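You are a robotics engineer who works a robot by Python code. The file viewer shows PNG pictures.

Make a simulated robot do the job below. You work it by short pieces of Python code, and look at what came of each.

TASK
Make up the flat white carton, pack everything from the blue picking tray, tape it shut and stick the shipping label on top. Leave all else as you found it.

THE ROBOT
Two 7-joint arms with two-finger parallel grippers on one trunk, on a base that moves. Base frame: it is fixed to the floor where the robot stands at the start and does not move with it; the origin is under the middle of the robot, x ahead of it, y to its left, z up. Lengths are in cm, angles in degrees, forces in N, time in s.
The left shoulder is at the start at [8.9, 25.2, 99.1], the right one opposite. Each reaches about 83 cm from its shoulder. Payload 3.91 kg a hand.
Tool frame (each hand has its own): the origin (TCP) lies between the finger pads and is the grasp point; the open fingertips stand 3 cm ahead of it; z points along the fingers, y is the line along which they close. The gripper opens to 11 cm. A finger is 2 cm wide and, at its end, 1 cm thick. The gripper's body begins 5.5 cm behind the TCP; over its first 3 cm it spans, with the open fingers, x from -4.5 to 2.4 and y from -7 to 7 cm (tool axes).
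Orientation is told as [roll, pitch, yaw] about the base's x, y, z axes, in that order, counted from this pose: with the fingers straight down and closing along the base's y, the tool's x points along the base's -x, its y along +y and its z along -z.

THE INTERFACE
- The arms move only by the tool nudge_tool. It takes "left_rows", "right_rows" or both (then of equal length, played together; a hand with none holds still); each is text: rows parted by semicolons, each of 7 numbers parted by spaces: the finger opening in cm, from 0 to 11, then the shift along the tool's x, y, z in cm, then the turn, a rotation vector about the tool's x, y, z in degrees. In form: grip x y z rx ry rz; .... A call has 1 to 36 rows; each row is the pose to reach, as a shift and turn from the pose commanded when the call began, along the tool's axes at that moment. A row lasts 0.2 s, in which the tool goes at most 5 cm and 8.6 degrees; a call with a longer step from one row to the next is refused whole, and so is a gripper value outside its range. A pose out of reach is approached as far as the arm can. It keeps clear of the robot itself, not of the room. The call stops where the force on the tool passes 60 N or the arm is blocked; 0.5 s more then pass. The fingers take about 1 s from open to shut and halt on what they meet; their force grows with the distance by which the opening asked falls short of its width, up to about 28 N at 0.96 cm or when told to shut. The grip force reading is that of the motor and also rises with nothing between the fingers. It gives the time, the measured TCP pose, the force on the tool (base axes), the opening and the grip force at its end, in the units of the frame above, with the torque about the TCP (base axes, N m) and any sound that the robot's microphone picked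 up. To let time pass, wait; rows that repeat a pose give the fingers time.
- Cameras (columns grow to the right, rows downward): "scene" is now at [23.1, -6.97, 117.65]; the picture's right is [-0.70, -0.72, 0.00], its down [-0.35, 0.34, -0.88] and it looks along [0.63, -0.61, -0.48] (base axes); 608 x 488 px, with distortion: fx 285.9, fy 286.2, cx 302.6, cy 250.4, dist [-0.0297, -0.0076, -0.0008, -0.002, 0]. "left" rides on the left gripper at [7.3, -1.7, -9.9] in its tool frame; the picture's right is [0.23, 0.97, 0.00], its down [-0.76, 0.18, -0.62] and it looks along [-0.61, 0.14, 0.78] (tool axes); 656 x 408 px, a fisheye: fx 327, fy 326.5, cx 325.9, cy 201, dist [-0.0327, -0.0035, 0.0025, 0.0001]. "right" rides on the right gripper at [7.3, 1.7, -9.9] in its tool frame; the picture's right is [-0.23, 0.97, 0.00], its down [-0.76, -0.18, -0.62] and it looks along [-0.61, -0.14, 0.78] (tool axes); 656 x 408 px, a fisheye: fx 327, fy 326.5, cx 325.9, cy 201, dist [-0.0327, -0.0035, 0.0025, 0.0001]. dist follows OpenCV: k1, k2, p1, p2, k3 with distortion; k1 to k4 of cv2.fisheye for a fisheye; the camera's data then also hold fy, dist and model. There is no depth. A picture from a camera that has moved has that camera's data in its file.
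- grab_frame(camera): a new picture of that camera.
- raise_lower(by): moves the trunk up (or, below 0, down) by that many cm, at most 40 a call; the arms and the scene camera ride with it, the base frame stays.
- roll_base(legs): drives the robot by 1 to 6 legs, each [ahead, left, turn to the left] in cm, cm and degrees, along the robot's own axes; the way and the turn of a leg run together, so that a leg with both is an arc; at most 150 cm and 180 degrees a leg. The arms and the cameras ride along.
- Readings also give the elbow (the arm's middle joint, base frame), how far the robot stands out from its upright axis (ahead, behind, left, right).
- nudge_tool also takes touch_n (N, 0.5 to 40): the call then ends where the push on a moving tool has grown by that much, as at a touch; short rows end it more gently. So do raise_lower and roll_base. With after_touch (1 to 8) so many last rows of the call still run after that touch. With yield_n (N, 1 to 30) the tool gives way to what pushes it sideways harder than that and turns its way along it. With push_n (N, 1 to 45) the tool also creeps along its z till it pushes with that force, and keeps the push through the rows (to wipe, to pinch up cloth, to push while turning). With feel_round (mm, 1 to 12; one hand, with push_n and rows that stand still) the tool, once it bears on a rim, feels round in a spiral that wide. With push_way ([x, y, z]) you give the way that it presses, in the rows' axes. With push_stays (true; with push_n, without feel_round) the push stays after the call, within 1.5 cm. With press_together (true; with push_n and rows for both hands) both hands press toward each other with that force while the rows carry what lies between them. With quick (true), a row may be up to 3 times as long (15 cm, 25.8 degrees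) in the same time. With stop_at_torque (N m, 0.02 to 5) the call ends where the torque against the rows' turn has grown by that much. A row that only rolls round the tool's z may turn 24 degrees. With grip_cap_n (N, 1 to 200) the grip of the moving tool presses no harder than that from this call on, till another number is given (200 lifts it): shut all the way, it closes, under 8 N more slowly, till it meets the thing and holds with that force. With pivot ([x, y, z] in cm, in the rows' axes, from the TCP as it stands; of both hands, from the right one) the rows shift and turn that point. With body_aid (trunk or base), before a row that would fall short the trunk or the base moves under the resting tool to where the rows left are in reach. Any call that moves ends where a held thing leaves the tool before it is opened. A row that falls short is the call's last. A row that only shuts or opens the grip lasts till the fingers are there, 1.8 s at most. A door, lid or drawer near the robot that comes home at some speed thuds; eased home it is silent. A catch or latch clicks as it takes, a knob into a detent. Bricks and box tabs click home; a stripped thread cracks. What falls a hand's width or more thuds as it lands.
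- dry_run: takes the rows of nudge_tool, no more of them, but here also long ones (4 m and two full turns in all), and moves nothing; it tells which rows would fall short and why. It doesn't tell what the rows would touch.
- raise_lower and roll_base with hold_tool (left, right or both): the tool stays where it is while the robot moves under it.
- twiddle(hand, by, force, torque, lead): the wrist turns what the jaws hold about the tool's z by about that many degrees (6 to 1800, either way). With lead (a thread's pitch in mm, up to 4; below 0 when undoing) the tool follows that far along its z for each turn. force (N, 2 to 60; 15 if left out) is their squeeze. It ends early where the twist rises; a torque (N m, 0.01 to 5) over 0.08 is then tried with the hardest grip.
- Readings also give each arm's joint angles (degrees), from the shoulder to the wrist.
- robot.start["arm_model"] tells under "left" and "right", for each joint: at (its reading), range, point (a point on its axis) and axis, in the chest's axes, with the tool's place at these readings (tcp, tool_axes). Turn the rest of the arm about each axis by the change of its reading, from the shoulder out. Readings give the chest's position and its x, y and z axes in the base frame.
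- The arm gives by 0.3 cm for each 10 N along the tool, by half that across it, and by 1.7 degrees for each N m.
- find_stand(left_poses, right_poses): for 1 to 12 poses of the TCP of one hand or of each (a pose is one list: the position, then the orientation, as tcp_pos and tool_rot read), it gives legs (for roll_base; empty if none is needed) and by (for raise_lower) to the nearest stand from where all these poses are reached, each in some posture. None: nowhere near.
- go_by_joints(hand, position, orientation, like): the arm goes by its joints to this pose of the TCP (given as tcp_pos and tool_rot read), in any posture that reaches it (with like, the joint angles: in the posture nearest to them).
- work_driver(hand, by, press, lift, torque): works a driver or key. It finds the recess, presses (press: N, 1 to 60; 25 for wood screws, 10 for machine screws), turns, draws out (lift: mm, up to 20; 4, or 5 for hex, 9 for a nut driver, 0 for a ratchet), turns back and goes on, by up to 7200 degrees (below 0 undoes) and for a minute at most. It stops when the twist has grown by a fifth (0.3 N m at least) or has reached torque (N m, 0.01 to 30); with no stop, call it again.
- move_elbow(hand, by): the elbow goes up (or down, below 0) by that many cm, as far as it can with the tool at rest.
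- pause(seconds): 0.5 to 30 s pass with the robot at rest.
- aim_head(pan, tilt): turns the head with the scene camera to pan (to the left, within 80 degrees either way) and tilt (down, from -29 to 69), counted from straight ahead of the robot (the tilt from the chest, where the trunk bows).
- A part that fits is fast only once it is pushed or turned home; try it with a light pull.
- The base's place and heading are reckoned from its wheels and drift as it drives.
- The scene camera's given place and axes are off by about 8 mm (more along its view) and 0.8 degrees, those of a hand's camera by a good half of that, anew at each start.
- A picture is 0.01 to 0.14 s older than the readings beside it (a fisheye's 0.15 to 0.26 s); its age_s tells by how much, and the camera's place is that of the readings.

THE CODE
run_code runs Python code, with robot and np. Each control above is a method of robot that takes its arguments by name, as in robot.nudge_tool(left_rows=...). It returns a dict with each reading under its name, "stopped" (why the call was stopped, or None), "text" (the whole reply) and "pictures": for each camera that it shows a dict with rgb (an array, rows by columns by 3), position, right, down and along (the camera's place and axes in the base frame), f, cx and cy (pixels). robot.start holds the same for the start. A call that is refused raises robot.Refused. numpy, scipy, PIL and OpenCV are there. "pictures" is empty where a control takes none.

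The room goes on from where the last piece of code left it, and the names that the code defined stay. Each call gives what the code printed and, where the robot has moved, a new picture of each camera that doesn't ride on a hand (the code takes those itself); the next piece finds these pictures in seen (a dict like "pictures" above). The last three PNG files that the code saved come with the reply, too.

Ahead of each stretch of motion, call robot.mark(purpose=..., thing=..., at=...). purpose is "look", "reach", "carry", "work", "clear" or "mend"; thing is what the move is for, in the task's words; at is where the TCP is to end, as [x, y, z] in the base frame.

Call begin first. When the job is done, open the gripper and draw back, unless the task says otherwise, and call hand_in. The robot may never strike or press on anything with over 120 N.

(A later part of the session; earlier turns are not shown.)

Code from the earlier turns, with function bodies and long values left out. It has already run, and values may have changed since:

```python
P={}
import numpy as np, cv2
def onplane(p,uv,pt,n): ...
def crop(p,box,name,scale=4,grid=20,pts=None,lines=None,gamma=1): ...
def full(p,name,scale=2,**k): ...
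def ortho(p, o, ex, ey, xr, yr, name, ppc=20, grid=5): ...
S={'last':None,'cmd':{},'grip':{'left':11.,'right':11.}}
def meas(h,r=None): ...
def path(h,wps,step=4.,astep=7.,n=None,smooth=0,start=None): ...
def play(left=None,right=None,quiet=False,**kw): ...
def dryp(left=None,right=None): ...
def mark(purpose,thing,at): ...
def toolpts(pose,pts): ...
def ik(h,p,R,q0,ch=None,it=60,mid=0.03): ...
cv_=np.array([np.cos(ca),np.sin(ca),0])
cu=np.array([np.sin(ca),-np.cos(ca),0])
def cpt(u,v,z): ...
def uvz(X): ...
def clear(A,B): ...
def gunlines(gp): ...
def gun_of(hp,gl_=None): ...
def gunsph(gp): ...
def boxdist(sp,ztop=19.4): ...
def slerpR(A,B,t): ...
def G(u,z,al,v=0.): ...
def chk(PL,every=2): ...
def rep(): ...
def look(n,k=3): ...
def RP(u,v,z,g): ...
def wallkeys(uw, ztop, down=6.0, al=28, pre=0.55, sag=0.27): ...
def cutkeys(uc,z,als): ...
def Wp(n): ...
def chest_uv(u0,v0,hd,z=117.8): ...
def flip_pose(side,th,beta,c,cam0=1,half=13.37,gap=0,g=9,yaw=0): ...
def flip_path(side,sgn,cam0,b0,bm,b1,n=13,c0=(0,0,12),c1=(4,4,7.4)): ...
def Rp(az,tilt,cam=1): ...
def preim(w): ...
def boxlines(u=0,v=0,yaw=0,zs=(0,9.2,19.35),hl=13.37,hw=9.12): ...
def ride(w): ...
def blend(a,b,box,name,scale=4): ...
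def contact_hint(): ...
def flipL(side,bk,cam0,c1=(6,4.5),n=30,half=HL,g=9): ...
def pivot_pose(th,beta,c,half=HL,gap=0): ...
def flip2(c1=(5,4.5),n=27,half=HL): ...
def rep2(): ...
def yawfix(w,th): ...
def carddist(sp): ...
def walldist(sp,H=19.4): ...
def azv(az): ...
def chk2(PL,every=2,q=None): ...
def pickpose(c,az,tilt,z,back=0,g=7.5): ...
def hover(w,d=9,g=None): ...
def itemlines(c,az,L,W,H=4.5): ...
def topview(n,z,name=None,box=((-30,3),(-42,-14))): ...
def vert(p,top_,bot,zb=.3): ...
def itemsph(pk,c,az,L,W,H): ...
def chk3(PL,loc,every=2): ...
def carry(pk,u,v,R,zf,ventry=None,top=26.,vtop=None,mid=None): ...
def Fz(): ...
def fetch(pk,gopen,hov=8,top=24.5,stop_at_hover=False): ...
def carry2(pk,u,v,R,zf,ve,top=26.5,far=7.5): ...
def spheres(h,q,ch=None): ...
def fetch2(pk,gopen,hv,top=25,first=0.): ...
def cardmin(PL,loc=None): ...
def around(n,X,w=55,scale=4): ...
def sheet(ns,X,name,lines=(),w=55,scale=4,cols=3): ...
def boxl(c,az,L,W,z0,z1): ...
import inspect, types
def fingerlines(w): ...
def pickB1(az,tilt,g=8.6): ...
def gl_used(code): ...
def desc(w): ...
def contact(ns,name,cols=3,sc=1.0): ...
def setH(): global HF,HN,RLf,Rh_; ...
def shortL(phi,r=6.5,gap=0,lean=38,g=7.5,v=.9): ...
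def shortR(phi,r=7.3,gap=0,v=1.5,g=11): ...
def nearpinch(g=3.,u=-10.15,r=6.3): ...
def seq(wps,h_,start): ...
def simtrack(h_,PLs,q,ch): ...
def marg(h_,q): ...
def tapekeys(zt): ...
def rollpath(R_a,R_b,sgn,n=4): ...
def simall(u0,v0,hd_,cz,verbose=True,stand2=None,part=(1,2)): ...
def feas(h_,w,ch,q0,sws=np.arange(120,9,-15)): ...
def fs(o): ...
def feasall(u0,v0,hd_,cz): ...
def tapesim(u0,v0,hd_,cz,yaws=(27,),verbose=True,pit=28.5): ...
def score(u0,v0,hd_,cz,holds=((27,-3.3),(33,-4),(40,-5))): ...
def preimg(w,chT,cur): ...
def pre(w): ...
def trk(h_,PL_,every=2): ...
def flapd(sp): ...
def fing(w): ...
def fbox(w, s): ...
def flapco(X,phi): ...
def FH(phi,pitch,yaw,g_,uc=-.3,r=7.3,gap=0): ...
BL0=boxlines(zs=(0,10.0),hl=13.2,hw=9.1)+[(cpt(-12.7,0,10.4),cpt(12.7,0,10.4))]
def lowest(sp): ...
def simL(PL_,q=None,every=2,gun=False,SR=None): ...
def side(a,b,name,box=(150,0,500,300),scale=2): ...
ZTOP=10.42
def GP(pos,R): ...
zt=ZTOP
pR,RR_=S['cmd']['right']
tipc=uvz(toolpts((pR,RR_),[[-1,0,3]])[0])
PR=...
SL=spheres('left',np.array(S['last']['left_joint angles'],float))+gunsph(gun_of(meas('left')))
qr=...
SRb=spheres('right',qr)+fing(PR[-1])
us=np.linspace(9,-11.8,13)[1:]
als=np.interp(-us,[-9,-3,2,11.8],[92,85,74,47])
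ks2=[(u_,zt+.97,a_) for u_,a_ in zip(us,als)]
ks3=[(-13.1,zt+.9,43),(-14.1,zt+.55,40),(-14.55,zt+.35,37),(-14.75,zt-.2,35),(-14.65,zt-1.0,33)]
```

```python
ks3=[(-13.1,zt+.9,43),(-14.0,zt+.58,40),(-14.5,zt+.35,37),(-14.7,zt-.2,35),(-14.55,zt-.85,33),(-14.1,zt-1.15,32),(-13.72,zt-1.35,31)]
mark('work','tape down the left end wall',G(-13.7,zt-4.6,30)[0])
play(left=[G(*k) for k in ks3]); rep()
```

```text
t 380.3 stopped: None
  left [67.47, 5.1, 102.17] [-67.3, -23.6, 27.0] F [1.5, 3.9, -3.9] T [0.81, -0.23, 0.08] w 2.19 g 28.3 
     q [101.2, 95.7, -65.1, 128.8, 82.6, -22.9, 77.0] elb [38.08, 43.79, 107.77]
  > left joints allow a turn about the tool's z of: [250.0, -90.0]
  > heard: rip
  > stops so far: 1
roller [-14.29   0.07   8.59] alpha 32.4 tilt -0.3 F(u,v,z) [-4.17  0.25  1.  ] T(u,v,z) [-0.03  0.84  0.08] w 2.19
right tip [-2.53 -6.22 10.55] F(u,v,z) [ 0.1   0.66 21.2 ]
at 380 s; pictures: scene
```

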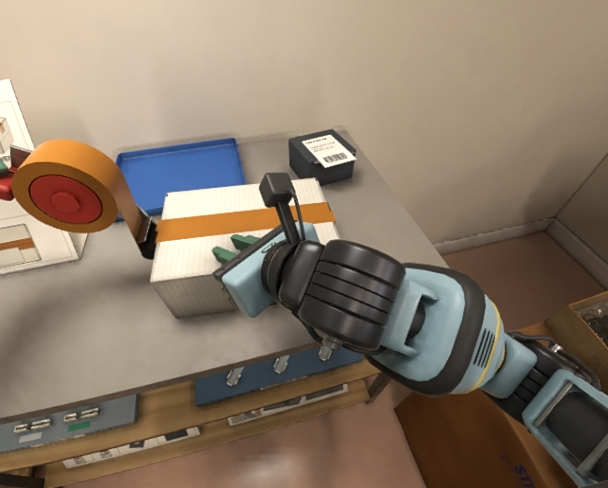

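```python
for uv in ((351,27),(446,52)): print(uvz(onplane(P['l218'],uv,cpt(-13.15,0,0),cu)).round(2))
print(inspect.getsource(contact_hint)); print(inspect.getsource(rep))
contact(['s81','s82','r81','r82'],'a.png',cols=2,sc=1.3)
for n_ in ('l81','l82'):
    p=P[n_]
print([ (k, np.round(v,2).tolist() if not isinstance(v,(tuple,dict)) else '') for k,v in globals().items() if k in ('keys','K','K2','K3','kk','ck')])
```

```text
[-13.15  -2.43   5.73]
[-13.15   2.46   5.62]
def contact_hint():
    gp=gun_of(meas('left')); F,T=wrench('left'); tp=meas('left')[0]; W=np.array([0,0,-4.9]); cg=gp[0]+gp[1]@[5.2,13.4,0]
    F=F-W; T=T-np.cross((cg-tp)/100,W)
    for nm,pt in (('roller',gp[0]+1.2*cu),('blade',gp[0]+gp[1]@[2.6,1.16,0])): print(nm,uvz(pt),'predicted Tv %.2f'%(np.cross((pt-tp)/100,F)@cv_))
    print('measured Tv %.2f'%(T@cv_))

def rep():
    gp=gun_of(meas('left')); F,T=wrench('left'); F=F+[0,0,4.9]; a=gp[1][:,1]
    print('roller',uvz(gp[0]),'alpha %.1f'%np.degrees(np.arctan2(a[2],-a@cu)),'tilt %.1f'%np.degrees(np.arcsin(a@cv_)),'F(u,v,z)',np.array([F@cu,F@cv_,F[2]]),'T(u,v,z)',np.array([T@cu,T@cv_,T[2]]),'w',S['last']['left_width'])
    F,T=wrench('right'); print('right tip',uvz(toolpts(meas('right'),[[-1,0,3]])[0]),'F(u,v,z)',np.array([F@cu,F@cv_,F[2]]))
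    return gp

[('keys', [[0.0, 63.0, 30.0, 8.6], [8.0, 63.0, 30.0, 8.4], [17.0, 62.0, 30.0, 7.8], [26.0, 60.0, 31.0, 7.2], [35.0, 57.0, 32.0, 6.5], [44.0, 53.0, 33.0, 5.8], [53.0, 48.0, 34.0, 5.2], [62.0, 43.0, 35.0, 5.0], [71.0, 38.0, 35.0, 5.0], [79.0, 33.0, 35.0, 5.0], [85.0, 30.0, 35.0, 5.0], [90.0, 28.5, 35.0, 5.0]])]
at 380 s; pictures: a.png
```

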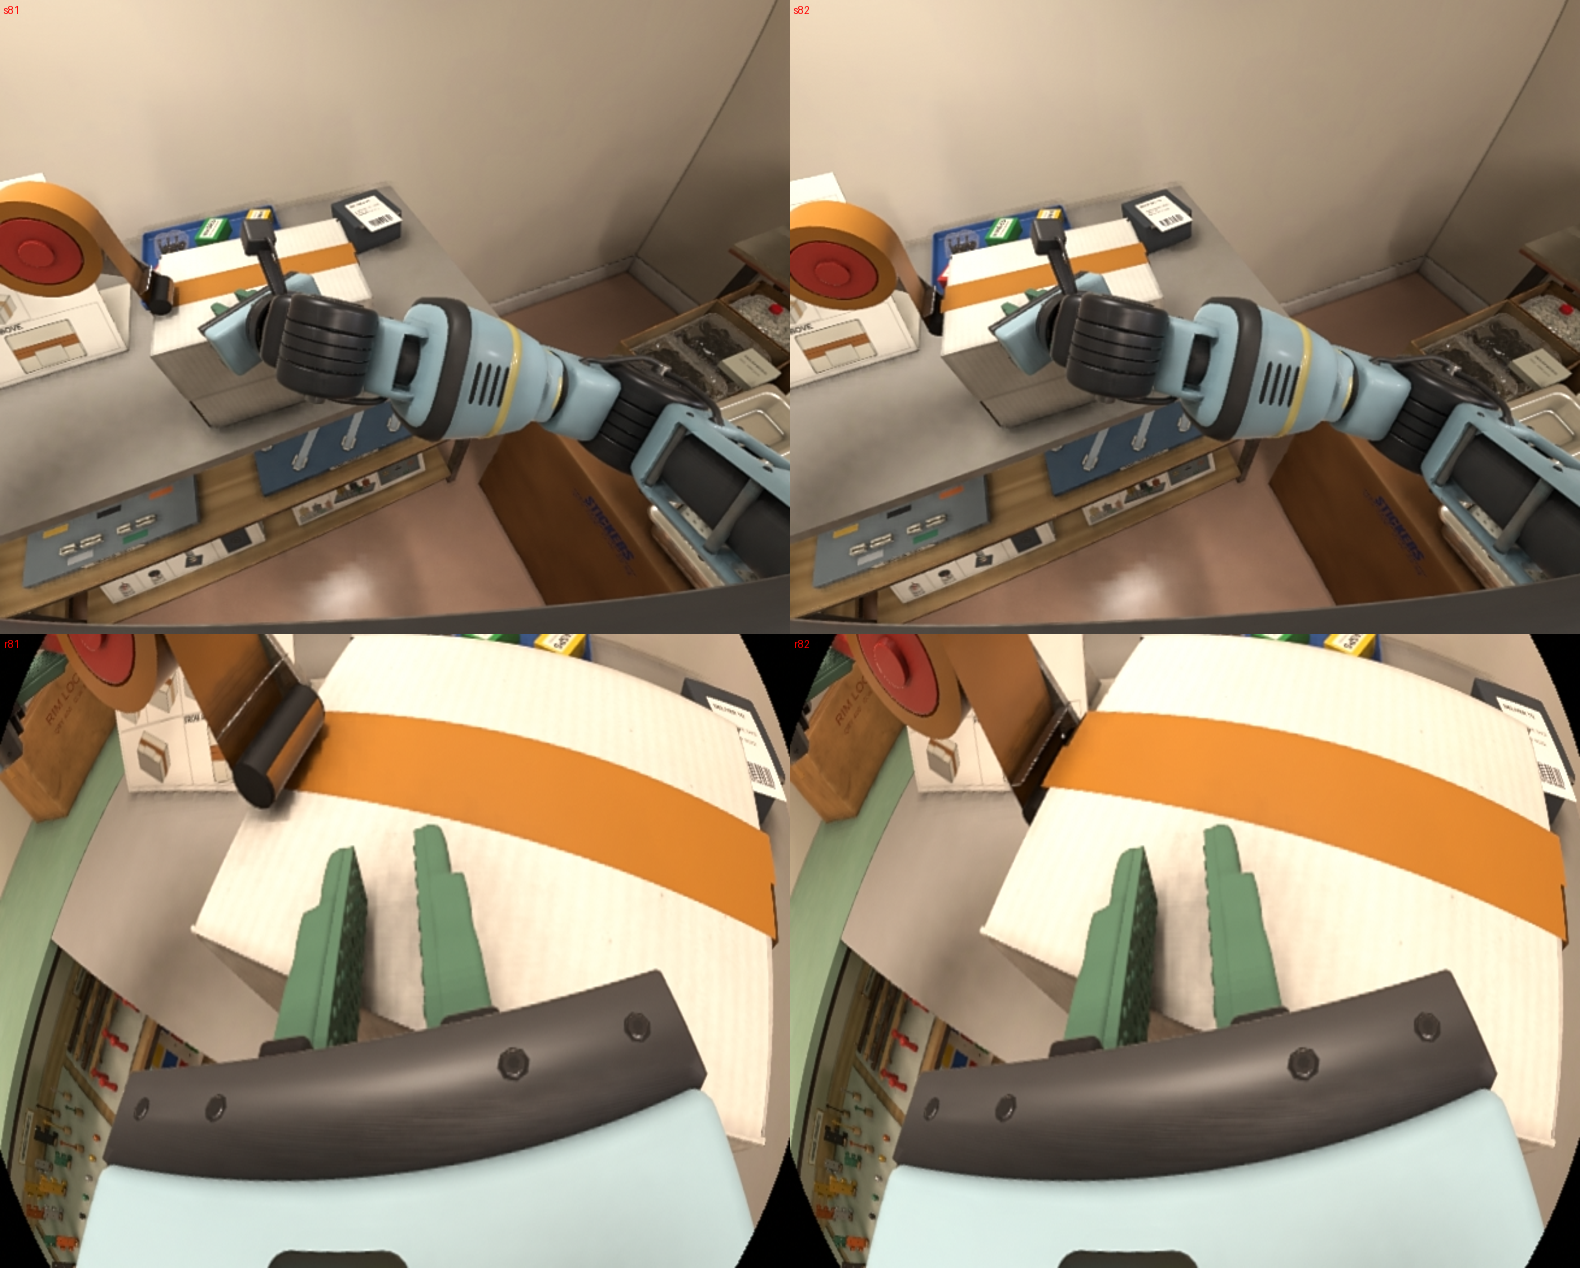

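```python
ks4=[(-13.5,8.9,31),(-13.5,8.1,31),(-13.5,7.3,31),(-13.5,6.5,31),(-13.5,5.75,32)]
play(left=[G(*k) for k in ks4]); rep(); contact_hint()
```

```text
!! off left [ 0.02  0.25 -0.11] 1.6853376535061049
t 381.7 stopped: None
  left [67.28, 4.69, 99.11] [-66.2, -24.3, 26.4] F [1.6, 6.0, -3.7] T [1.01, -0.25, 0.07] w 2.19 g 27.9 
     q [98.3, 95.0, -67.8, 129.3, 73.7, -20.0, 81.7] elb [38.73, 43.49, 107.24]
  > left joints allow a turn about the tool's z of: [250.0, -90.0]
  > heard: rip, snap, rip
  > stops so far: 1
roller [-14.13  -0.07   5.2 ] alpha 33.6 tilt -0.0 F(u,v,z) [-6.2  -0.29  1.2 ] T(u,v,z) [-0.07  1.04  0.07] w 2.19
right tip [-2.53 -6.23 10.54] F(u,v,z) [-0.44  0.39 20.7 ]
roller [-12.93  -0.07   5.2 ] predicted Tv 0.67
blade [-13.65  -0.05   8.01] predicted Tv 0.50
measured Tv 0.70
at 382 s; pictures: scene
```

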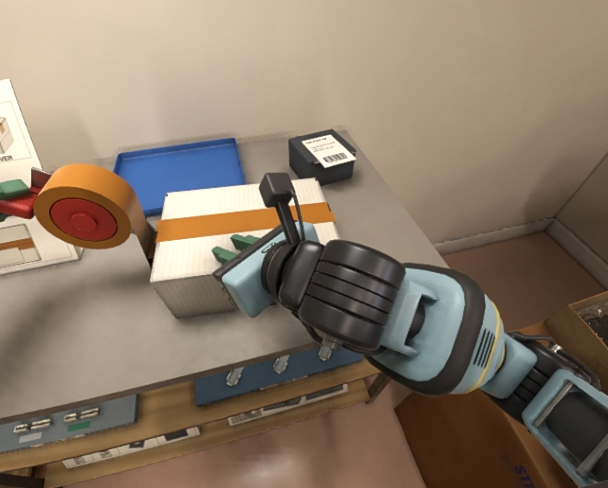

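```python
print(S['last']['text']); print([k for k in S['last']])
look(226,6)
crop(P['s226'],(100,190,200,300),'a.png',scale=9,gamma=.6); crop(P['r226'],(150,0,330,160),'c.png',scale=6,gamma=.7); full(P['l226'],'b.png',scale=2,lines=BL0)
```

```text
clock: 381.7
left_tcp_pos: [67.28, 4.69, 99.11]
left_tool_rot: [-66.2, -24.3, 26.4]
left_force: [1.6, 6.0, -3.7]
left_wrist_torque: [1.01, -0.25, 0.07]
left_width: 2.19
left_grip_force: 27.9
left_joint angles: [98.3, 95.0, -67.8, 129.3, 73.7, -20.0, 81.7]
left_elbow: [38.73, 43.49, 107.24]
right_tcp_pos: [51.86, -19.96, 92.72]
right_tool_rot: [0.0, 63.7, -160.0]
right_force: [0.5, 0.3, 20.7]
right_wrist_torque: [0.19, -0.44, 0.0]
right_width: 1.99
right_grip_force: 0.0
right_joint angles: [75.3, 14.1, -56.5, 127.8, -161.8, 76.3, 34.2]
right_elbow: [22.47, -47.25, 83.31]
left joints allow a turn about the tool's z of: [250.0, -90.0]
trunk travel left (down, up): [-32.7, 18.7]
robot x, y, heading: [7.04, -6.4, -24.5]
stands out: [53.5, 31.2, 65.5, 38.5]
chest position: [12.29, -8.62, 107.37]
chest axes: [[0.7697, -0.3527, -0.5322], [0.4164, 0.9092, -0.0004], [0.484, -0.2213, 0.8466]]
head pan, tilt: [-3.0, 50.1]
heard: rip, snap, rip
stops so far: 1
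['stopped', 'text', 'clock', 'left_tcp_pos', 'left_tool_rot', 'left_force', 'left_wrist_torque', 'left_width', 'left_grip_force', 'left_joint angles', 'left_elbow', 'right_tcp_pos', 'right_tool_rot', 'right_force', 'right_wrist_torque', 'right_width', 'right_grip_force', 'right_joint angles', 'right_elbow', "left joints allow a turn about the tool's z of", 'trunk travel left (down, up)', 'robot x, y, heading', 'stands out', 'chest position', 'chest axes', 'head pan, tilt', 'heard', 'stops so far', 'pictures']
at 382 s; pictures: a.png, c.png, b.png
```

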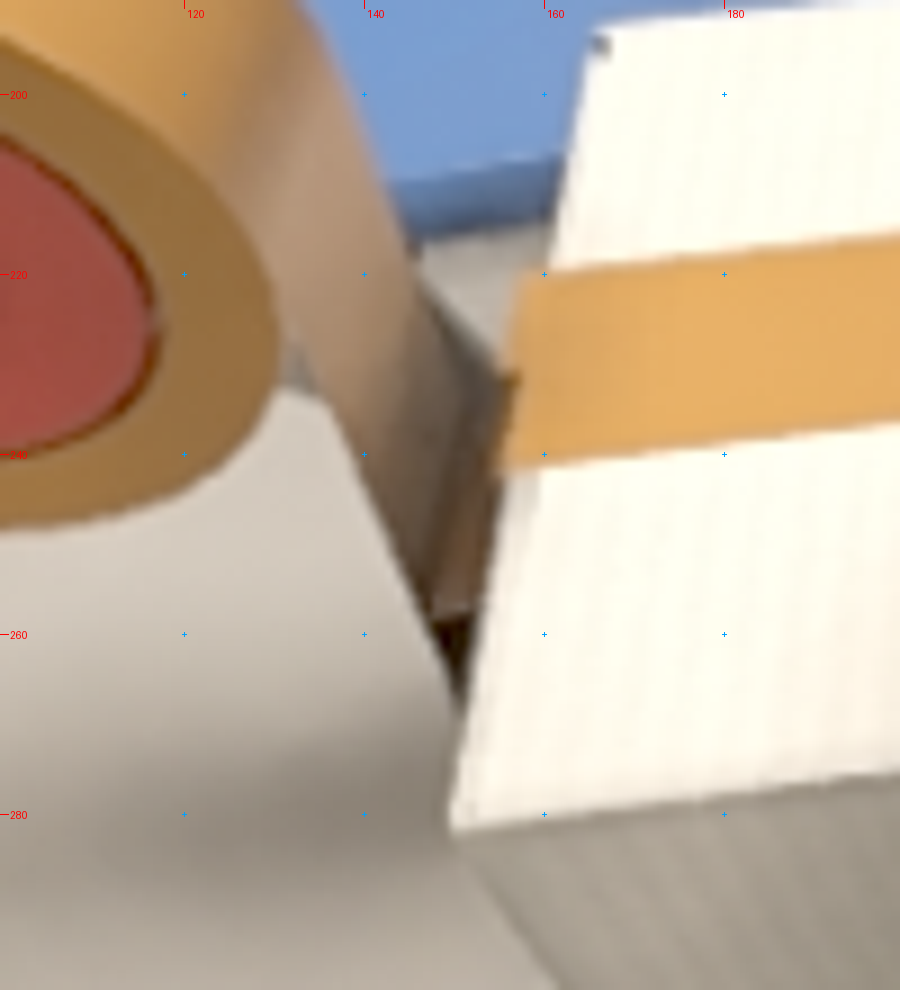

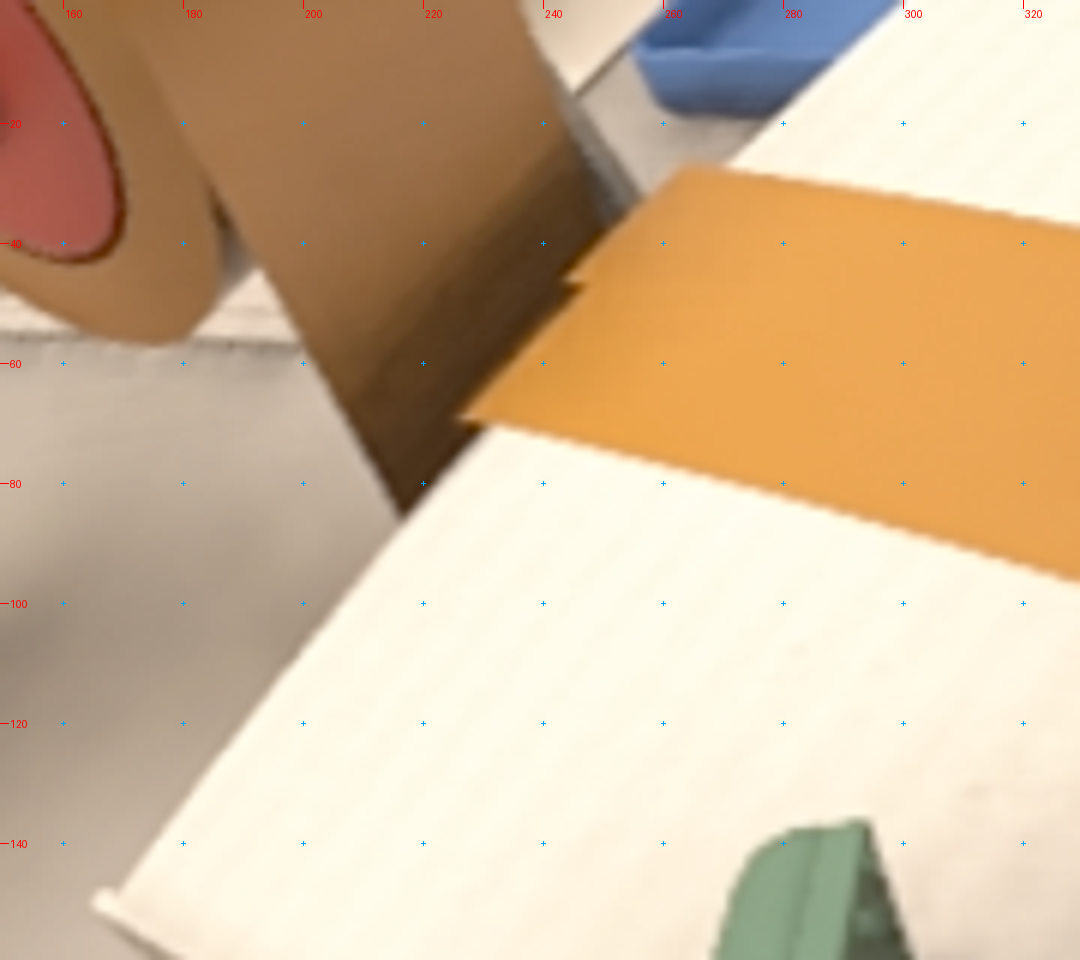

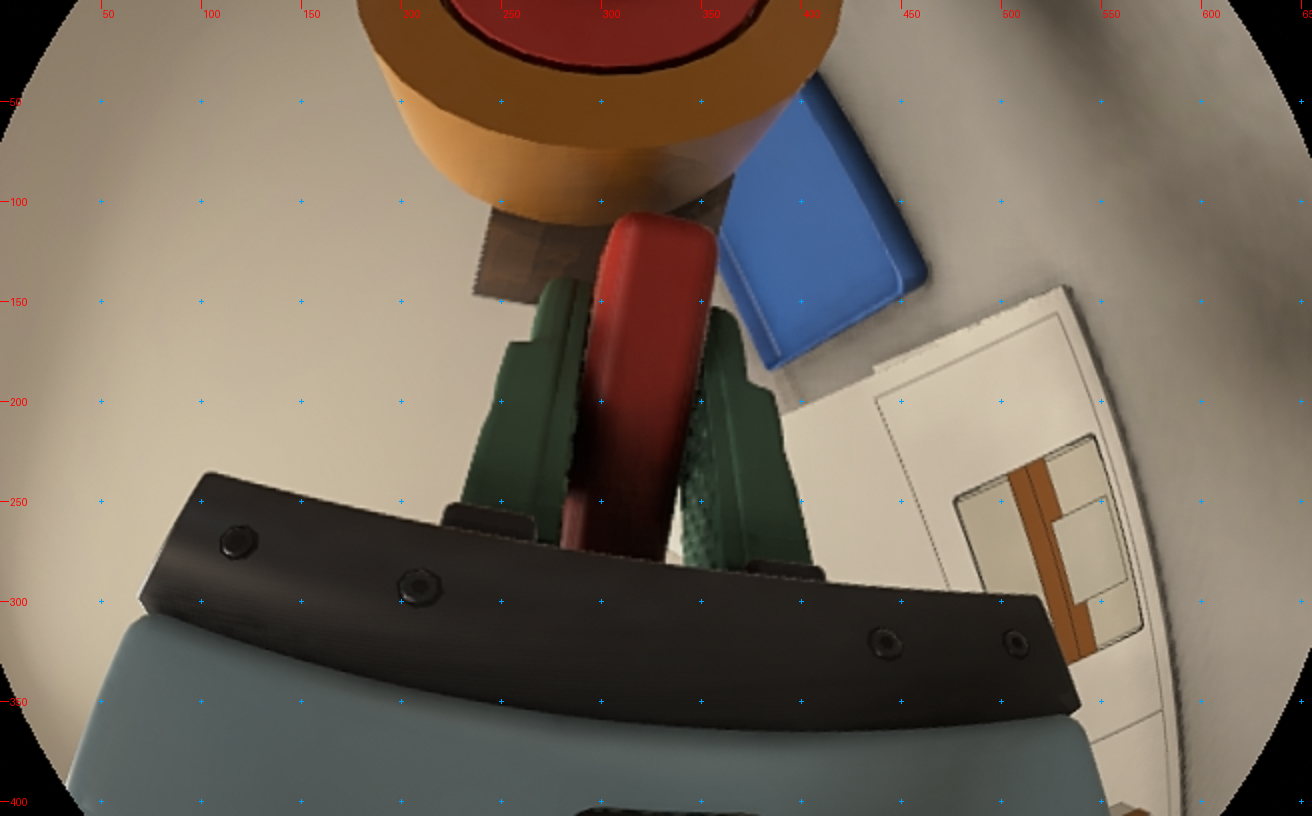

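```python
def toolpose_from_pic(n,ref='l226'):
    # hand pose at picture n from the rigid camera mount (taken from the present picture)
    Rc_=lambda p: np.column_stack([p['right'],p['down'],p['along']])
    mp,mR=meas('left'); pr=P[ref]; Rm=mR.T@Rc_(pr); tm=mR.T@(np.array(pr['position'])-mp)
    R_=Rc_(P[n])@Rm.T; return np.array(P[n]['position'])-R_@tm,R_
for n_ in ('l70','l71','l72','l73','l80','l81','l82','l225','l226'):
    w=toolpose_from_pic(n_); gp=gun_of(w); a=gp[1][:,1]
    print(n_,uvz(gp[0]).round(2),'alpha %.1f'%np.degrees(np.arctan2(a[2],np.hypot(a[0],a[1]))))
crop(P['s82'],(70,170,170,280),'a.png',scale=9,gamma=.6); crop(P['r82'],(120,0,300,180),'b.png',scale=6,gamma=.7); crop(P['r225'],(180,0,320,100),'c.png',scale=8,gamma=.5,lines=gunlines(gun_of(toolpose_from_pic('l225'))))
```

```text
l70 [ 3.48 -3.81 20.07] alpha 83.8
l71 [-15.04  -4.75  20.3 ] alpha 50.7
l72 [-19.22  -4.92  13.02] alpha 34.9
l73 [-20.17  -4.8   13.27] alpha 63.6
l80 [ 9.75 -4.14 15.92] alpha 85.0
l81 [-17.61  -5.18  18.5 ] alpha 29.6
l82 [-18.81  -5.19  17.37] alpha 33.9
l225 [-11.73  -0.13  11.51] alpha 47.1
l226 [-14.13  -0.07   5.2 ] alpha 33.6
at 382 s; pictures: a.png, b.png, c.png
```

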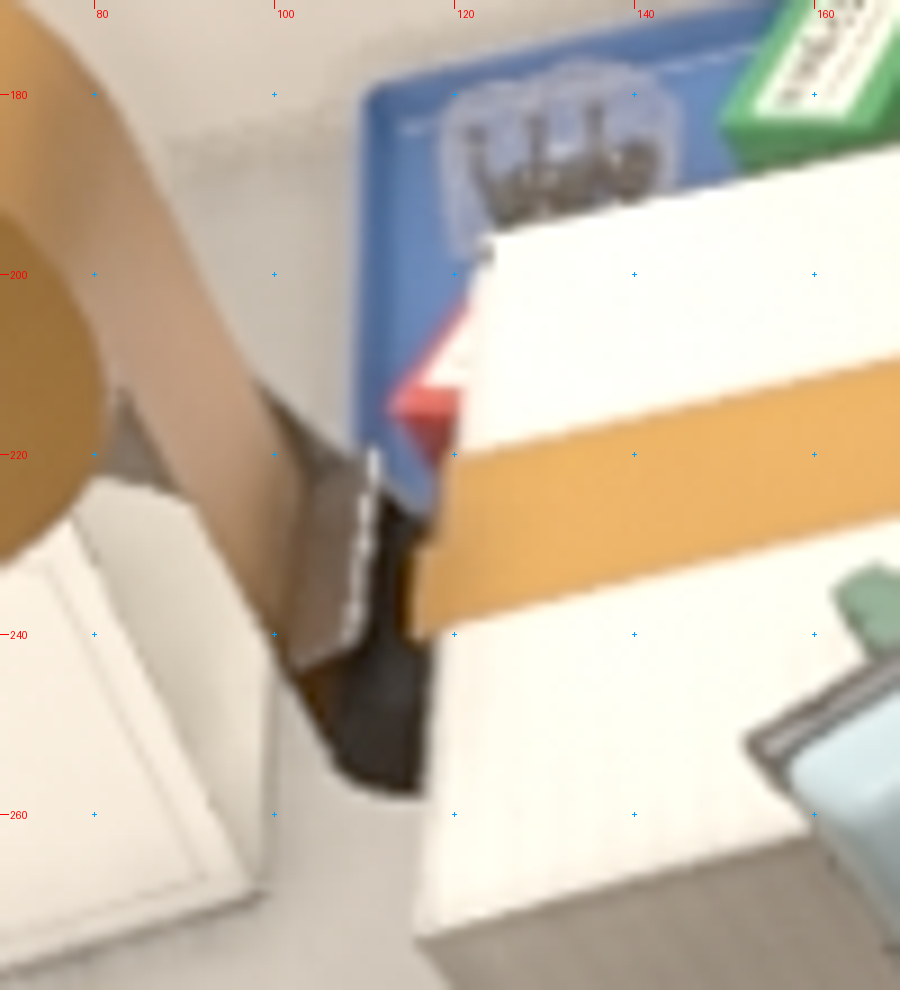

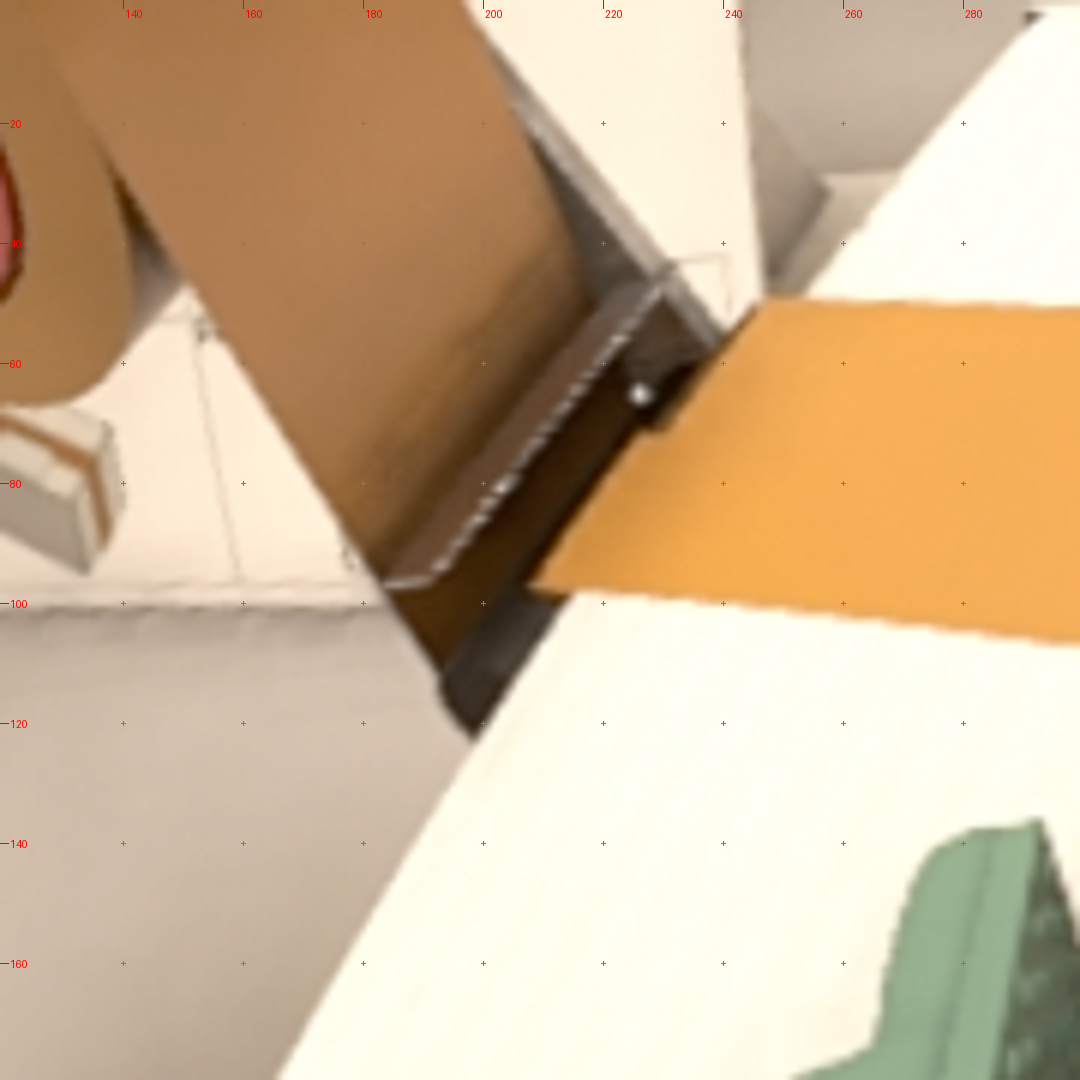

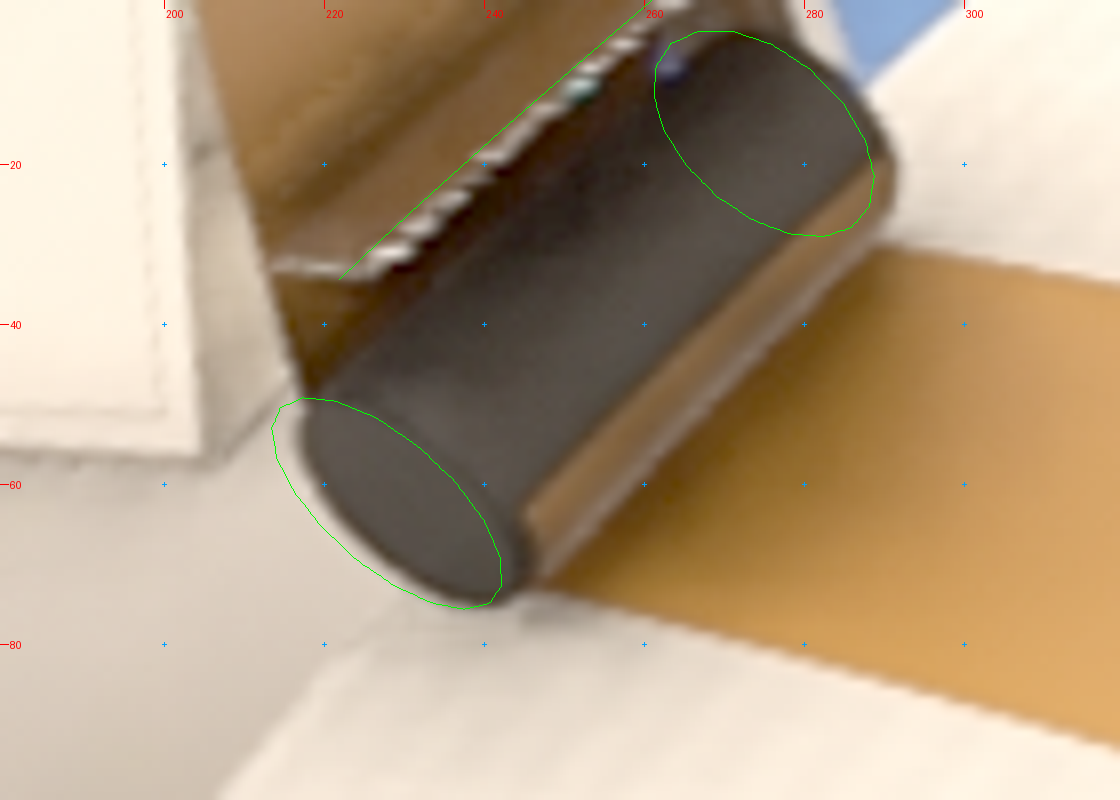

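```python
ks5=[(-13.5,5.7,37),(-13.5,5.65,42),(-13.52,5.6,46.5),(-13.62,5.6,50.5),(-13.78,5.6,54)]
mark('work','tape gun (cutting the tape)',G(*ks5[-1])[0])
play(left=[G(*k) for k in ks5]); rep(); contact_hint()
```

```text
!! off left [ 0.11  0.2  -0.14] 1.5619981673917194
t 383.0 stopped: None
  left [65.58, -1.0, 103.78] [-46.1, -37.9, 15.5] F [0.4, 5.3, -4.5] T [1.05, -0.15, 0.09] w 2.2 g 28.0 
     q [111.6, 78.2, -61.8, 133.1, 65.3, -59.1, 85.1] elb [46.4, 38.63, 106.08]
  > left joints allow a turn about the tool's z of: [260.0, -90.0]
  > heard: snap
  > stops so far: 1
roller [-14.47  -0.11   5.22] alpha 55.4 tilt 0.4 F(u,v,z) [-5.17 -1.22  0.4 ] T(u,v,z) [-0.17  1.05  0.09] w 2.2
right tip [-2.53 -6.23 10.54] F(u,v,z) [ 0.39  0.44 20.4 ]
roller [-13.27  -0.11   5.22] predicted Tv 0.92
blade [-12.99  -0.09   7.65] predicted Tv 0.80
measured Tv 0.77
at 383 s; pictures: scene
```

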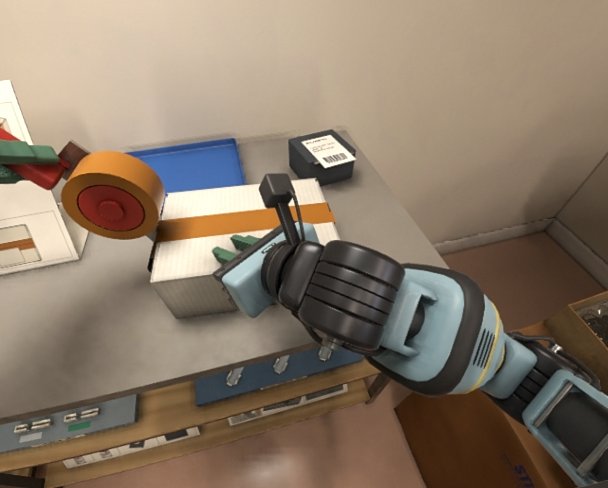

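```python
wl=[G(-16.8,7.5,54),G(-15.5,13.5,57,.5),G(-5,16.5,70,1),G(8,16.5,83,1),G(15.8,13,87,.5),G(15.8,7.2,87)]
st0=G(-15.2,5.8,54)
PM=[st0]+path('left',wl,step=3.6,astep=7,smooth=1,start=st0[:2])+[G(15.0,6.35,87),G(14.5,6.3,87),G(14.1,6.3,87),G(13.8,6.3,87),G(13.57,6.3,87)]
SRb=spheres('right',np.array(S['last']['right_joint angles'],float))+fing(meas('right')+(2,))
qm=simL(PM,gun=True,every=1,SR=SRb)
ksA=[(13.6,7.3,87),(13.6,8.3,87.5),(13.6,9.3,88),(13.6,zt+.05,89),(13.25,zt+.6,90),(12.65,zt+.9,91),(11.6,zt+.97,91.5),(10.3,zt+.97,92),(8.8,zt+.97,91)]
us=np.linspace(8.8,-11.8,13)[1:]; als=np.interp(-us,[-8.8,-3,2,11.8],[91,83,71,44])
ksB=[(u_,zt+.93,a_) for u_,a_ in zip(us,als)]
ksC=[(-13.1,zt+.88,39),(-14.0,zt+.58,35),(-14.5,zt+.35,31.5),(-14.7,zt-.15,28.5),(-14.55,zt-.8,26),(-14.1,zt-1.05,25),(-13.68,zt-1.25,24.5)]
ksD=[(-13.62,8.4,24.5),(-13.6,7.6,24.5),(-13.6,6.8,24.5),(-13.6,5.9,24.5)]
print(); qm=simL([G(*k) for k in ksA+ksB+ksC+ksD],q=qm,gun=True,every=1,SR=SRb)
dryp(left=PM)
```

```text
0 [-15.2   0.    5.8] [111, 81, -62, 133, 67, -55, 83] 0.0 elb [-56. -33.  26.] low 4.4 roller box 0.4 roller card 15 R 9.5 roll/fing 
1 [-16.    0.1   8.6] [114, 80, -59, 131, 72, -59, 80] 0.0 elb [-56. -32.  27.] low 7.2 roller box 1.2 roller card 15 R 11.2 roll/fing 
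2 [-15.8   0.3  11.3] [118, 76, -57, 128, 75, -66, 79] 0.0 elb [-55. -30.  27.] low 9.9 roller box 1.1 roller card 16 R 11.4 roller/fing 
3 [-14.4   0.5  13.3] [122, 70, -57, 126, 74, -73, 80] 0.0 elb [-53. -27.  28.] low 11.9 roller box 1.7 roller card 18 R 10.3 roller/fing 
4 [-12.4   0.6  14.3] [125, 63, -57, 125, 72, -80, 82] 0.0 elb [-51. -24.  29.] low 12.9 roller box 2.5 roller card 20 R 8.9 roller/fing 
5 [-10.1   0.8  14.9] [129, 55, -59, 123, 70, -85, 85] 0.0 elb [-48. -21.  31.] low 13.5 roller box 3.1 roller card 22 R 7.4 roller/fing 
6 [-7.8  0.9 15.6] [132, 48, -61, 120, 68, -90, 86] 0.0 elb [-45. -18.  32.] low 14.2 roller box 3.8 roller card 25 R 6.3 roller/fing 
7 [-5.5  1.  16.1] [135, 41, -64, 117, 67, -94, 87] 0.0 elb [-41. -16.  34.] low 14.7 roller box 4.3 roller card 27 R 5.4 roller/fing 
8 [-3.1  1.  16.4] [137, 35, -66, 113, 65, -96, 88] 0.0 elb [-38. -15.  35.] low 15.0 roller box 4.6 roller card 28 R 4.6 roller/fing 
9 [-0.6  1.  16.4] [138, 28, -68, 109, 64, -98, 89] 0.0 elb [-34. -14.  36.] low 15.0 roller box 4.6 roller card 28 R 4.5 roller/fing 
10 [ 2.   1.  16.4] [140, 22, -70, 105, 63, -99, 89] 0.0 elb [-31. -13.  37.] low 15.0 roller box 4.6 roller card 28 R 5.3 roller/fing 
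11 [ 4.5  1.  16.4] [141, 16, -72, 99, 62, -100, 88] 0.0 elb [-27. -13.  38.] low 15.0 roller box 4.6 roller card 29 R 6.5 roller/body 
12 [ 7.   1.  16.3] [143, 9, -74, 93, 62, -101, 87] 0.0 elb [-24. -13.  39.] low 14.9 roller box 4.5 roller card 30 R 6.2 roller/body 
13 [ 9.6  0.9 15.6] [143, 4, -76, 87, 61, -101, 87] 0.0 elb [-20. -14.  39.] low 14.2 roller box 3.8 roller card 31 R 6.6 roller/body 
14 [12.3  0.7 14.6] [143, -2, -77, 81, 60, -100, 86] 0.0 elb [-17. -14.  39.] low 13.2 roller box 2.8 roller card 33 R 7.7 roller/body 
15 [14.4  0.5 13. ] [143, -7, -79, 77, 58, -99, 86] 0.0 elb [-14. -15.  39.] low 11.6 roller box 1.4 roller card 34 R 8.9 roller/body 
16 [15.6  0.3 10.4] [141, -9, -81, 77, 57, -98, 88] 0.0 elb [-13. -15.  37.] low 9.0 roller box 0.8 roller card 34 R 7.7 fore13/cam 
17 [15.8  0.   7.2] [138, -8, -83, 79, 55, -97, 91] 0.0 elb [-13. -14.  36.] low 5.8 roller box 1.0 roller card 33 R 5.2 fore13/cam 
18 [15.   0.   6.3] [137, -7, -84, 82, 55, -97, 93] 0.0 elb [-14. -14.  35.] low 4.9 roller box 0.2 roller card 32 R 4.5 fore13/cam 
19 [14.5 -0.   6.3] [137, -6, -84, 83, 55, -98, 93] 0.0 elb [-15. -14.  35.] low 4.9 roller box -0.3 roller card 32 R 4.5 fore13/cam 
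20 [14.1  0.   6.3] [137, -5, -84, 84, 55, -98, 93] 0.0 elb [-15. -14.  35.] low 4.9 roller box -0.7 roller card 32 R 4.3 cam/wrist 
21 [13.8  0.   6.3] [137, -5, -84, 85, 55, -98, 93] 0.0 elb [-15. -14.  35.] low 4.9 roller box -1.0 roller card 31 R 4.1 cam/wrist 
22 [13.6  0.   6.3] [137, -4, -84, 86, 55, -98, 93] 0.0 elb [-16. -14.  35.] low 4.9 roller box -1.2 roller card 31 R 3.9 cam/wrist 

0 [13.6 -0.   7.3] [138, -4, -83, 85, 56, -98, 92] 0.0 elb [-15. -14.  36.] low 5.9 roller box -1.2 roller card 32 R 4.5 cam/wrist 
1 [13.6 -0.   8.3] [139, -5, -83, 83, 56, -99, 91] 0.0 elb [-15. -14.  36.] low 6.9 roller box -1.2 roller card 32 R 5.2 cam/wrist 
2 [13.6 -0.   9.3] [140, -6, -82, 82, 57, -99, 90] 0.0 elb [-15. -14.  37.] low 7.9 roller box -1.2 roller card 33 R 6.0 cam/wrist 
3 [13.6 -0.  10.5] [141, -7, -82, 79, 58, -100, 88] 0.0 elb [-14. -15.  38.] low 9.1 roller box -1.2 roller card 34 R 6.9 cam/wrist 
4 [13.2  0.  11. ] [142, -7, -82, 78, 58, -100, 87] 0.0 elb [-14. -15.  38.] low 9.6 roller box -0.8 roller card 34 R 7.3 cam/wrist 
5 [12.6 -0.  11.3] [142, -7, -82, 78, 59, -101, 86] 0.0 elb [-14. -15.  38.] low 9.9 roller box -0.5 roller card 34 R 7.3 cam/wrist 
6 [11.6 -0.  11.4] [142, -6, -82, 80, 59, -101, 86] 0.0 elb [-15. -15.  38.] low 10.0 roller box -0.4 roller card 34 R 6.9 cam/wrist 
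7 [10.3 -0.  11.4] [142, -4, -82, 82, 59, -102, 86] 0.0 elb [-16. -15.  38.] low 10.0 roller box -0.4 roller card 33 R 6.3 cam/wrist 
8 [ 8.8 -0.  11.4] [142, -1, -81, 87, 59, -102, 87] 0.0 elb [-18. -14.  38.] low 10.0 roller box -0.4 roller card 32 R 5.7 cam/wrist 
9 [ 7.1  0.  11.4] [141, 5, -80, 93, 60, -102, 89] 0.0 elb [-21. -13.  38.] low 10.0 roller box -0.4 roller card 30 R 5.3 cam/wrist 
10 [ 5.4 -0.  11.4] [140, 10, -78, 98, 60, -102, 91] 0.0 elb [-24. -13.  37.] low 10.0 roller box -0.4 roller card 29 R 4.5 cam/cam 
11 [ 3.6 -0.  11.4] [139, 15, -77, 103, 60, -101, 92] 0.0 elb [-27. -13.  37.] low 10.0 roller box -0.4 roller card 28 R 3.6 cam/cam 
12 [ 1.9  0.  11.4] [138, 21, -75, 109, 60, -100, 93] 0.0 elb [-30. -13.  36.] low 10.0 roller box -0.4 roller card 27 R 3.1 roller/fing 
13 [ 0.2  0.  11.4] [136, 27, -73, 114, 60, -98, 94] 0.0 elb [-34. -13.  35.] low 10.0 roller box -0.4 roller card 26 R 2.2 roller/fing 
14 [-1.5  0.  11.3] [134, 34, -70, 119, 61, -95, 95] 0.0 elb [-38. -14.  33.] low 9.9 roller box -0.5 roller card 26 R 1.8 roller/fing 
15 [-3.2  0.  11.3] [131, 42, -68, 123, 62, -91, 95] 0.0 elb [-42. -16.  32.] low 9.9 roller box -0.5 roller card 27 R 2.2 roller/fing 
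16 [-4.9  0.  11.4] [128, 50, -65, 127, 63, -85, 94] 0.0 elb [-45. -18.  30.] low 10.0 roller box -0.4 roller card 26 R 3.2 roller/fing 
17 [-6.6 -0.  11.3] [124, 58, -62, 129, 64, -78, 93] 0.0 elb [-49. -21.  29.] low 9.9 roller box -0.5 roller card 24 R 4.3 roller/fing 
18 [-8.4  0.  11.4] [120, 66, -60, 131, 66, -70, 92] 0.0 elb [-52. -25.  27.] low 10.0 roller box -0.4 roller card 22 R 5.2 roller/fing 
19 [-10.1   0.   11.4] [115, 74, -58, 131, 69, -61, 89] 0.0 elb [-54. -29.  27.] low 10.0 roller box -0.4 roller card 20 R 6.4 roller/fing 
20 [-11.8   0.   11.4] [111, 82, -58, 131, 73, -51, 86] 0.0 elb [-56. -33.  27.] low 10.0 roller box -0.4 roller card 18 R 7.8 roller/fing 
21 [-13.1  -0.   11.3] [107, 89, -59, 130, 78, -40, 82] 0.0 elb [-57. -37.  27.] low 9.9 roller box -0.5 roller card 16 R 8.9 roller/fing 
22 [-14.   0.  11.] [105, 93, -61, 129, 84, -31, 77] 0.0 elb [-58. -39.  28.] low 9.6 roller box -0.6 roller card 14 R 9.7 roller/fing 
23 [-14.5  -0.   10.8] [103, 96, -64, 128, 89, -24, 72] 0.0 elb [-58. -41.  28.] low 9.4 roller box -0.2 roller card 14 R 10.1 roller/fing 
24 [-14.7   0.   10.3] [101, 97, -67, 127, 96, -19, 66] 0.0 elb [-58. -41.  28.] low 8.9 roller box -0.1 roller card 13 R 10.4 roller/fing 
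25 [-14.6   0.    9.6] [100, 98, -70, 126, 102, -14, 59] 0.0 elb [-58. -42.  28.] low 8.2 roller box -0.2 roller card 12 R 10.4 roller/fing 
26 [-14.1   0.    9.4] [100, 98, -71, 126, 102, -12, 59] 0.0 elb [-58. -42.  28.] low 8.0 roller box -0.7 roller card 12 R 10.0 roller/fing 
27 [-13.7  -0.    9.2] [99, 98, -71, 127, 100, -11, 61] 0.0 elb [-58. -41.  28.] low 7.8 roller box -1.1 roller card 12 R 9.7 roller/fing 
28 [-13.6   0.    8.4] [99, 97, -72, 127, 99, -10, 61] 0.0 elb [-58. -41.  28.] low 7.0 roller box -1.2 roller card 12 R 9.9 roller/fing 
29 [-13.6   0.    7.6] [98, 97, -73, 127, 98, -9, 61] 0.0 elb [-58. -41.  28.] low 6.2 roller box -1.2 roller card 12 R 10.2 roller/fing 
30 [-13.6   0.    6.8] [97, 97, -74, 126, 98, -8, 60] 0.0 elb [-58. -41.  28.] low 5.4 roller box -1.2 roller card 12 R 10.5 roller/fing 
31 [-13.6   0.    5.9] [97, 97, -75, 126, 98, -6, 59] 0.0 elb [-58. -41.  28.] low 4.5 roller box -1.2 roller card 11 R 10.8 roller/fing 
23 of 23 rows: every row is in reach
at 383 s; pictures: scene
```

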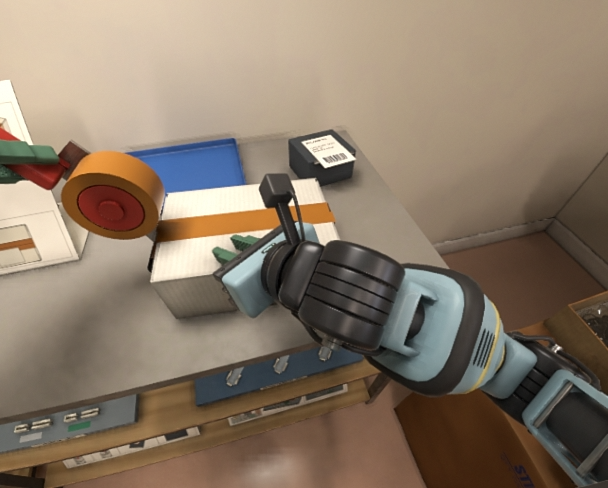

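```python
wl=[G(-17.3,7.8,54),G(-16.3,14,57,.5),G(-5,17,70,1),G(9,17,83,1),G(16.6,13.5,87,.5),G(16.1,7.4,87)]
st0=G(-15.4,5.8,54)
PM=[st0]+path('left',wl,step=3.8,astep=7,smooth=1,start=st0[:2])+[G(15.1,6.4,87),G(14.55,6.3,87),G(14.1,6.3,87),G(13.8,6.3,87),G(13.55,6.3,87),G(13.55,6.3,87)]
mark('mend','tape gun (second strip, as the first was cut early)',PM[-1][0])
play(left=PM); rep()
look(227); full(P['r227'],'c.png',scale=2,lines=BL0)
```

```text
!! off left [-0.03 -0.25 -0.15] 2.2320380610005643
t 388.2 stopped: None
  left [53.69, -38.48, 106.62] [-8.0, -48.4, -11.4] F [-0.6, -6.0, -3.8] T [-0.98, 0.23, 0.06] w 2.23 g 28.2 
     q [140.5, -3.2, -87.8, 86.2, 59.3, -93.3, 97.0] elb [50.73, -4.18, 116.83]
  > left joints allow a turn about the tool's z of: [270.0, -100.0]
  > heard: rip
  > stops so far: 1
roller [14.58 -0.07  6.08] alpha 84.8 tilt 0.3 F(u,v,z) [5.9  1.24 1.1 ] T(u,v,z) [ 0.08 -1.    0.06] w 2.23
right tip [-2.39 -6.34 10.49] F(u,v,z) [-0.13 -0.25 21.6 ]
at 388 s; pictures: scene, c.png
```

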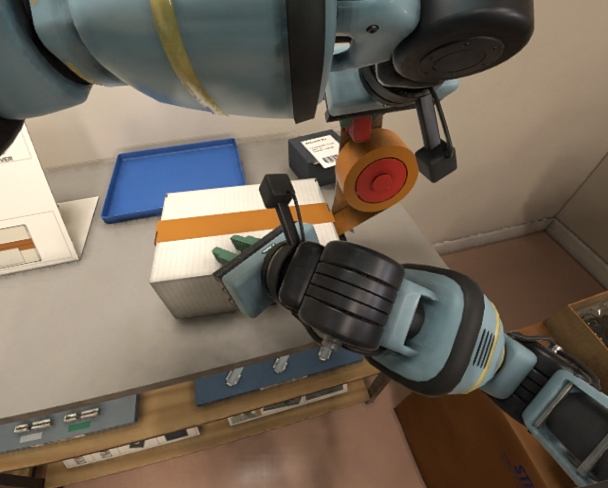

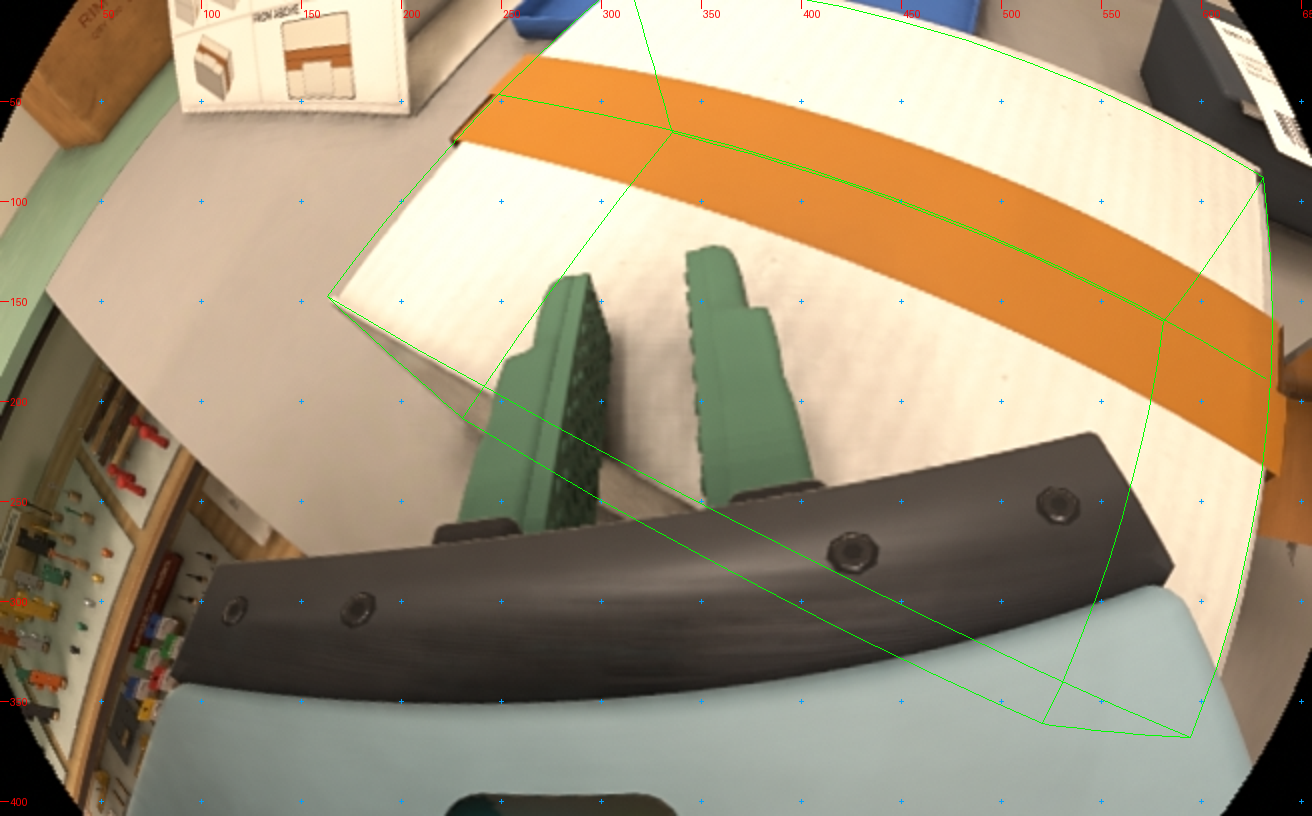

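```python
mark('mend','tape along the top seam (second strip)',G(*ksC[-1])[0])
play(left=[G(*k) for k in ksA+ksB+ksC]); rep(); contact_hint()
```

```text
!! off left [ 0.17  0.35 -0.16] 1.292118985250311
t 394.5 stopped: None
  left [67.98, 6.52, 100.33] [-72.2, -18.6, 28.7] F [1.9, 3.9, -3.5] T [0.81, -0.24, 0.04] w 2.16 g 27.8 
     q [108.7, 97.5, -79.0, 126.4, 97.3, -14.1, 62.8] elb [37.01, 44.5, 107.41]
  > left joints allow a turn about the tool's z of: [230.0, -110.0]
  > heard: rip, rip, rip, rip, rip
  > stops so far: 1
roller [-14.29   0.06   8.67] alpha 25.6 tilt -0.1 F(u,v,z) [-4.29  0.63  1.4 ] T(u,v,z) [-0.02  0.84  0.04] w 2.16
right tip [-2.44 -6.13 10.38] F(u,v,z) [ 1.04 -0.3  20.9 ]
roller [-13.09   0.06   8.67] predicted Tv 0.25
blade [-14.22   0.08  11.51] predicted Tv 0.14
measured Tv 0.49
at 394 s; pictures: scene
```

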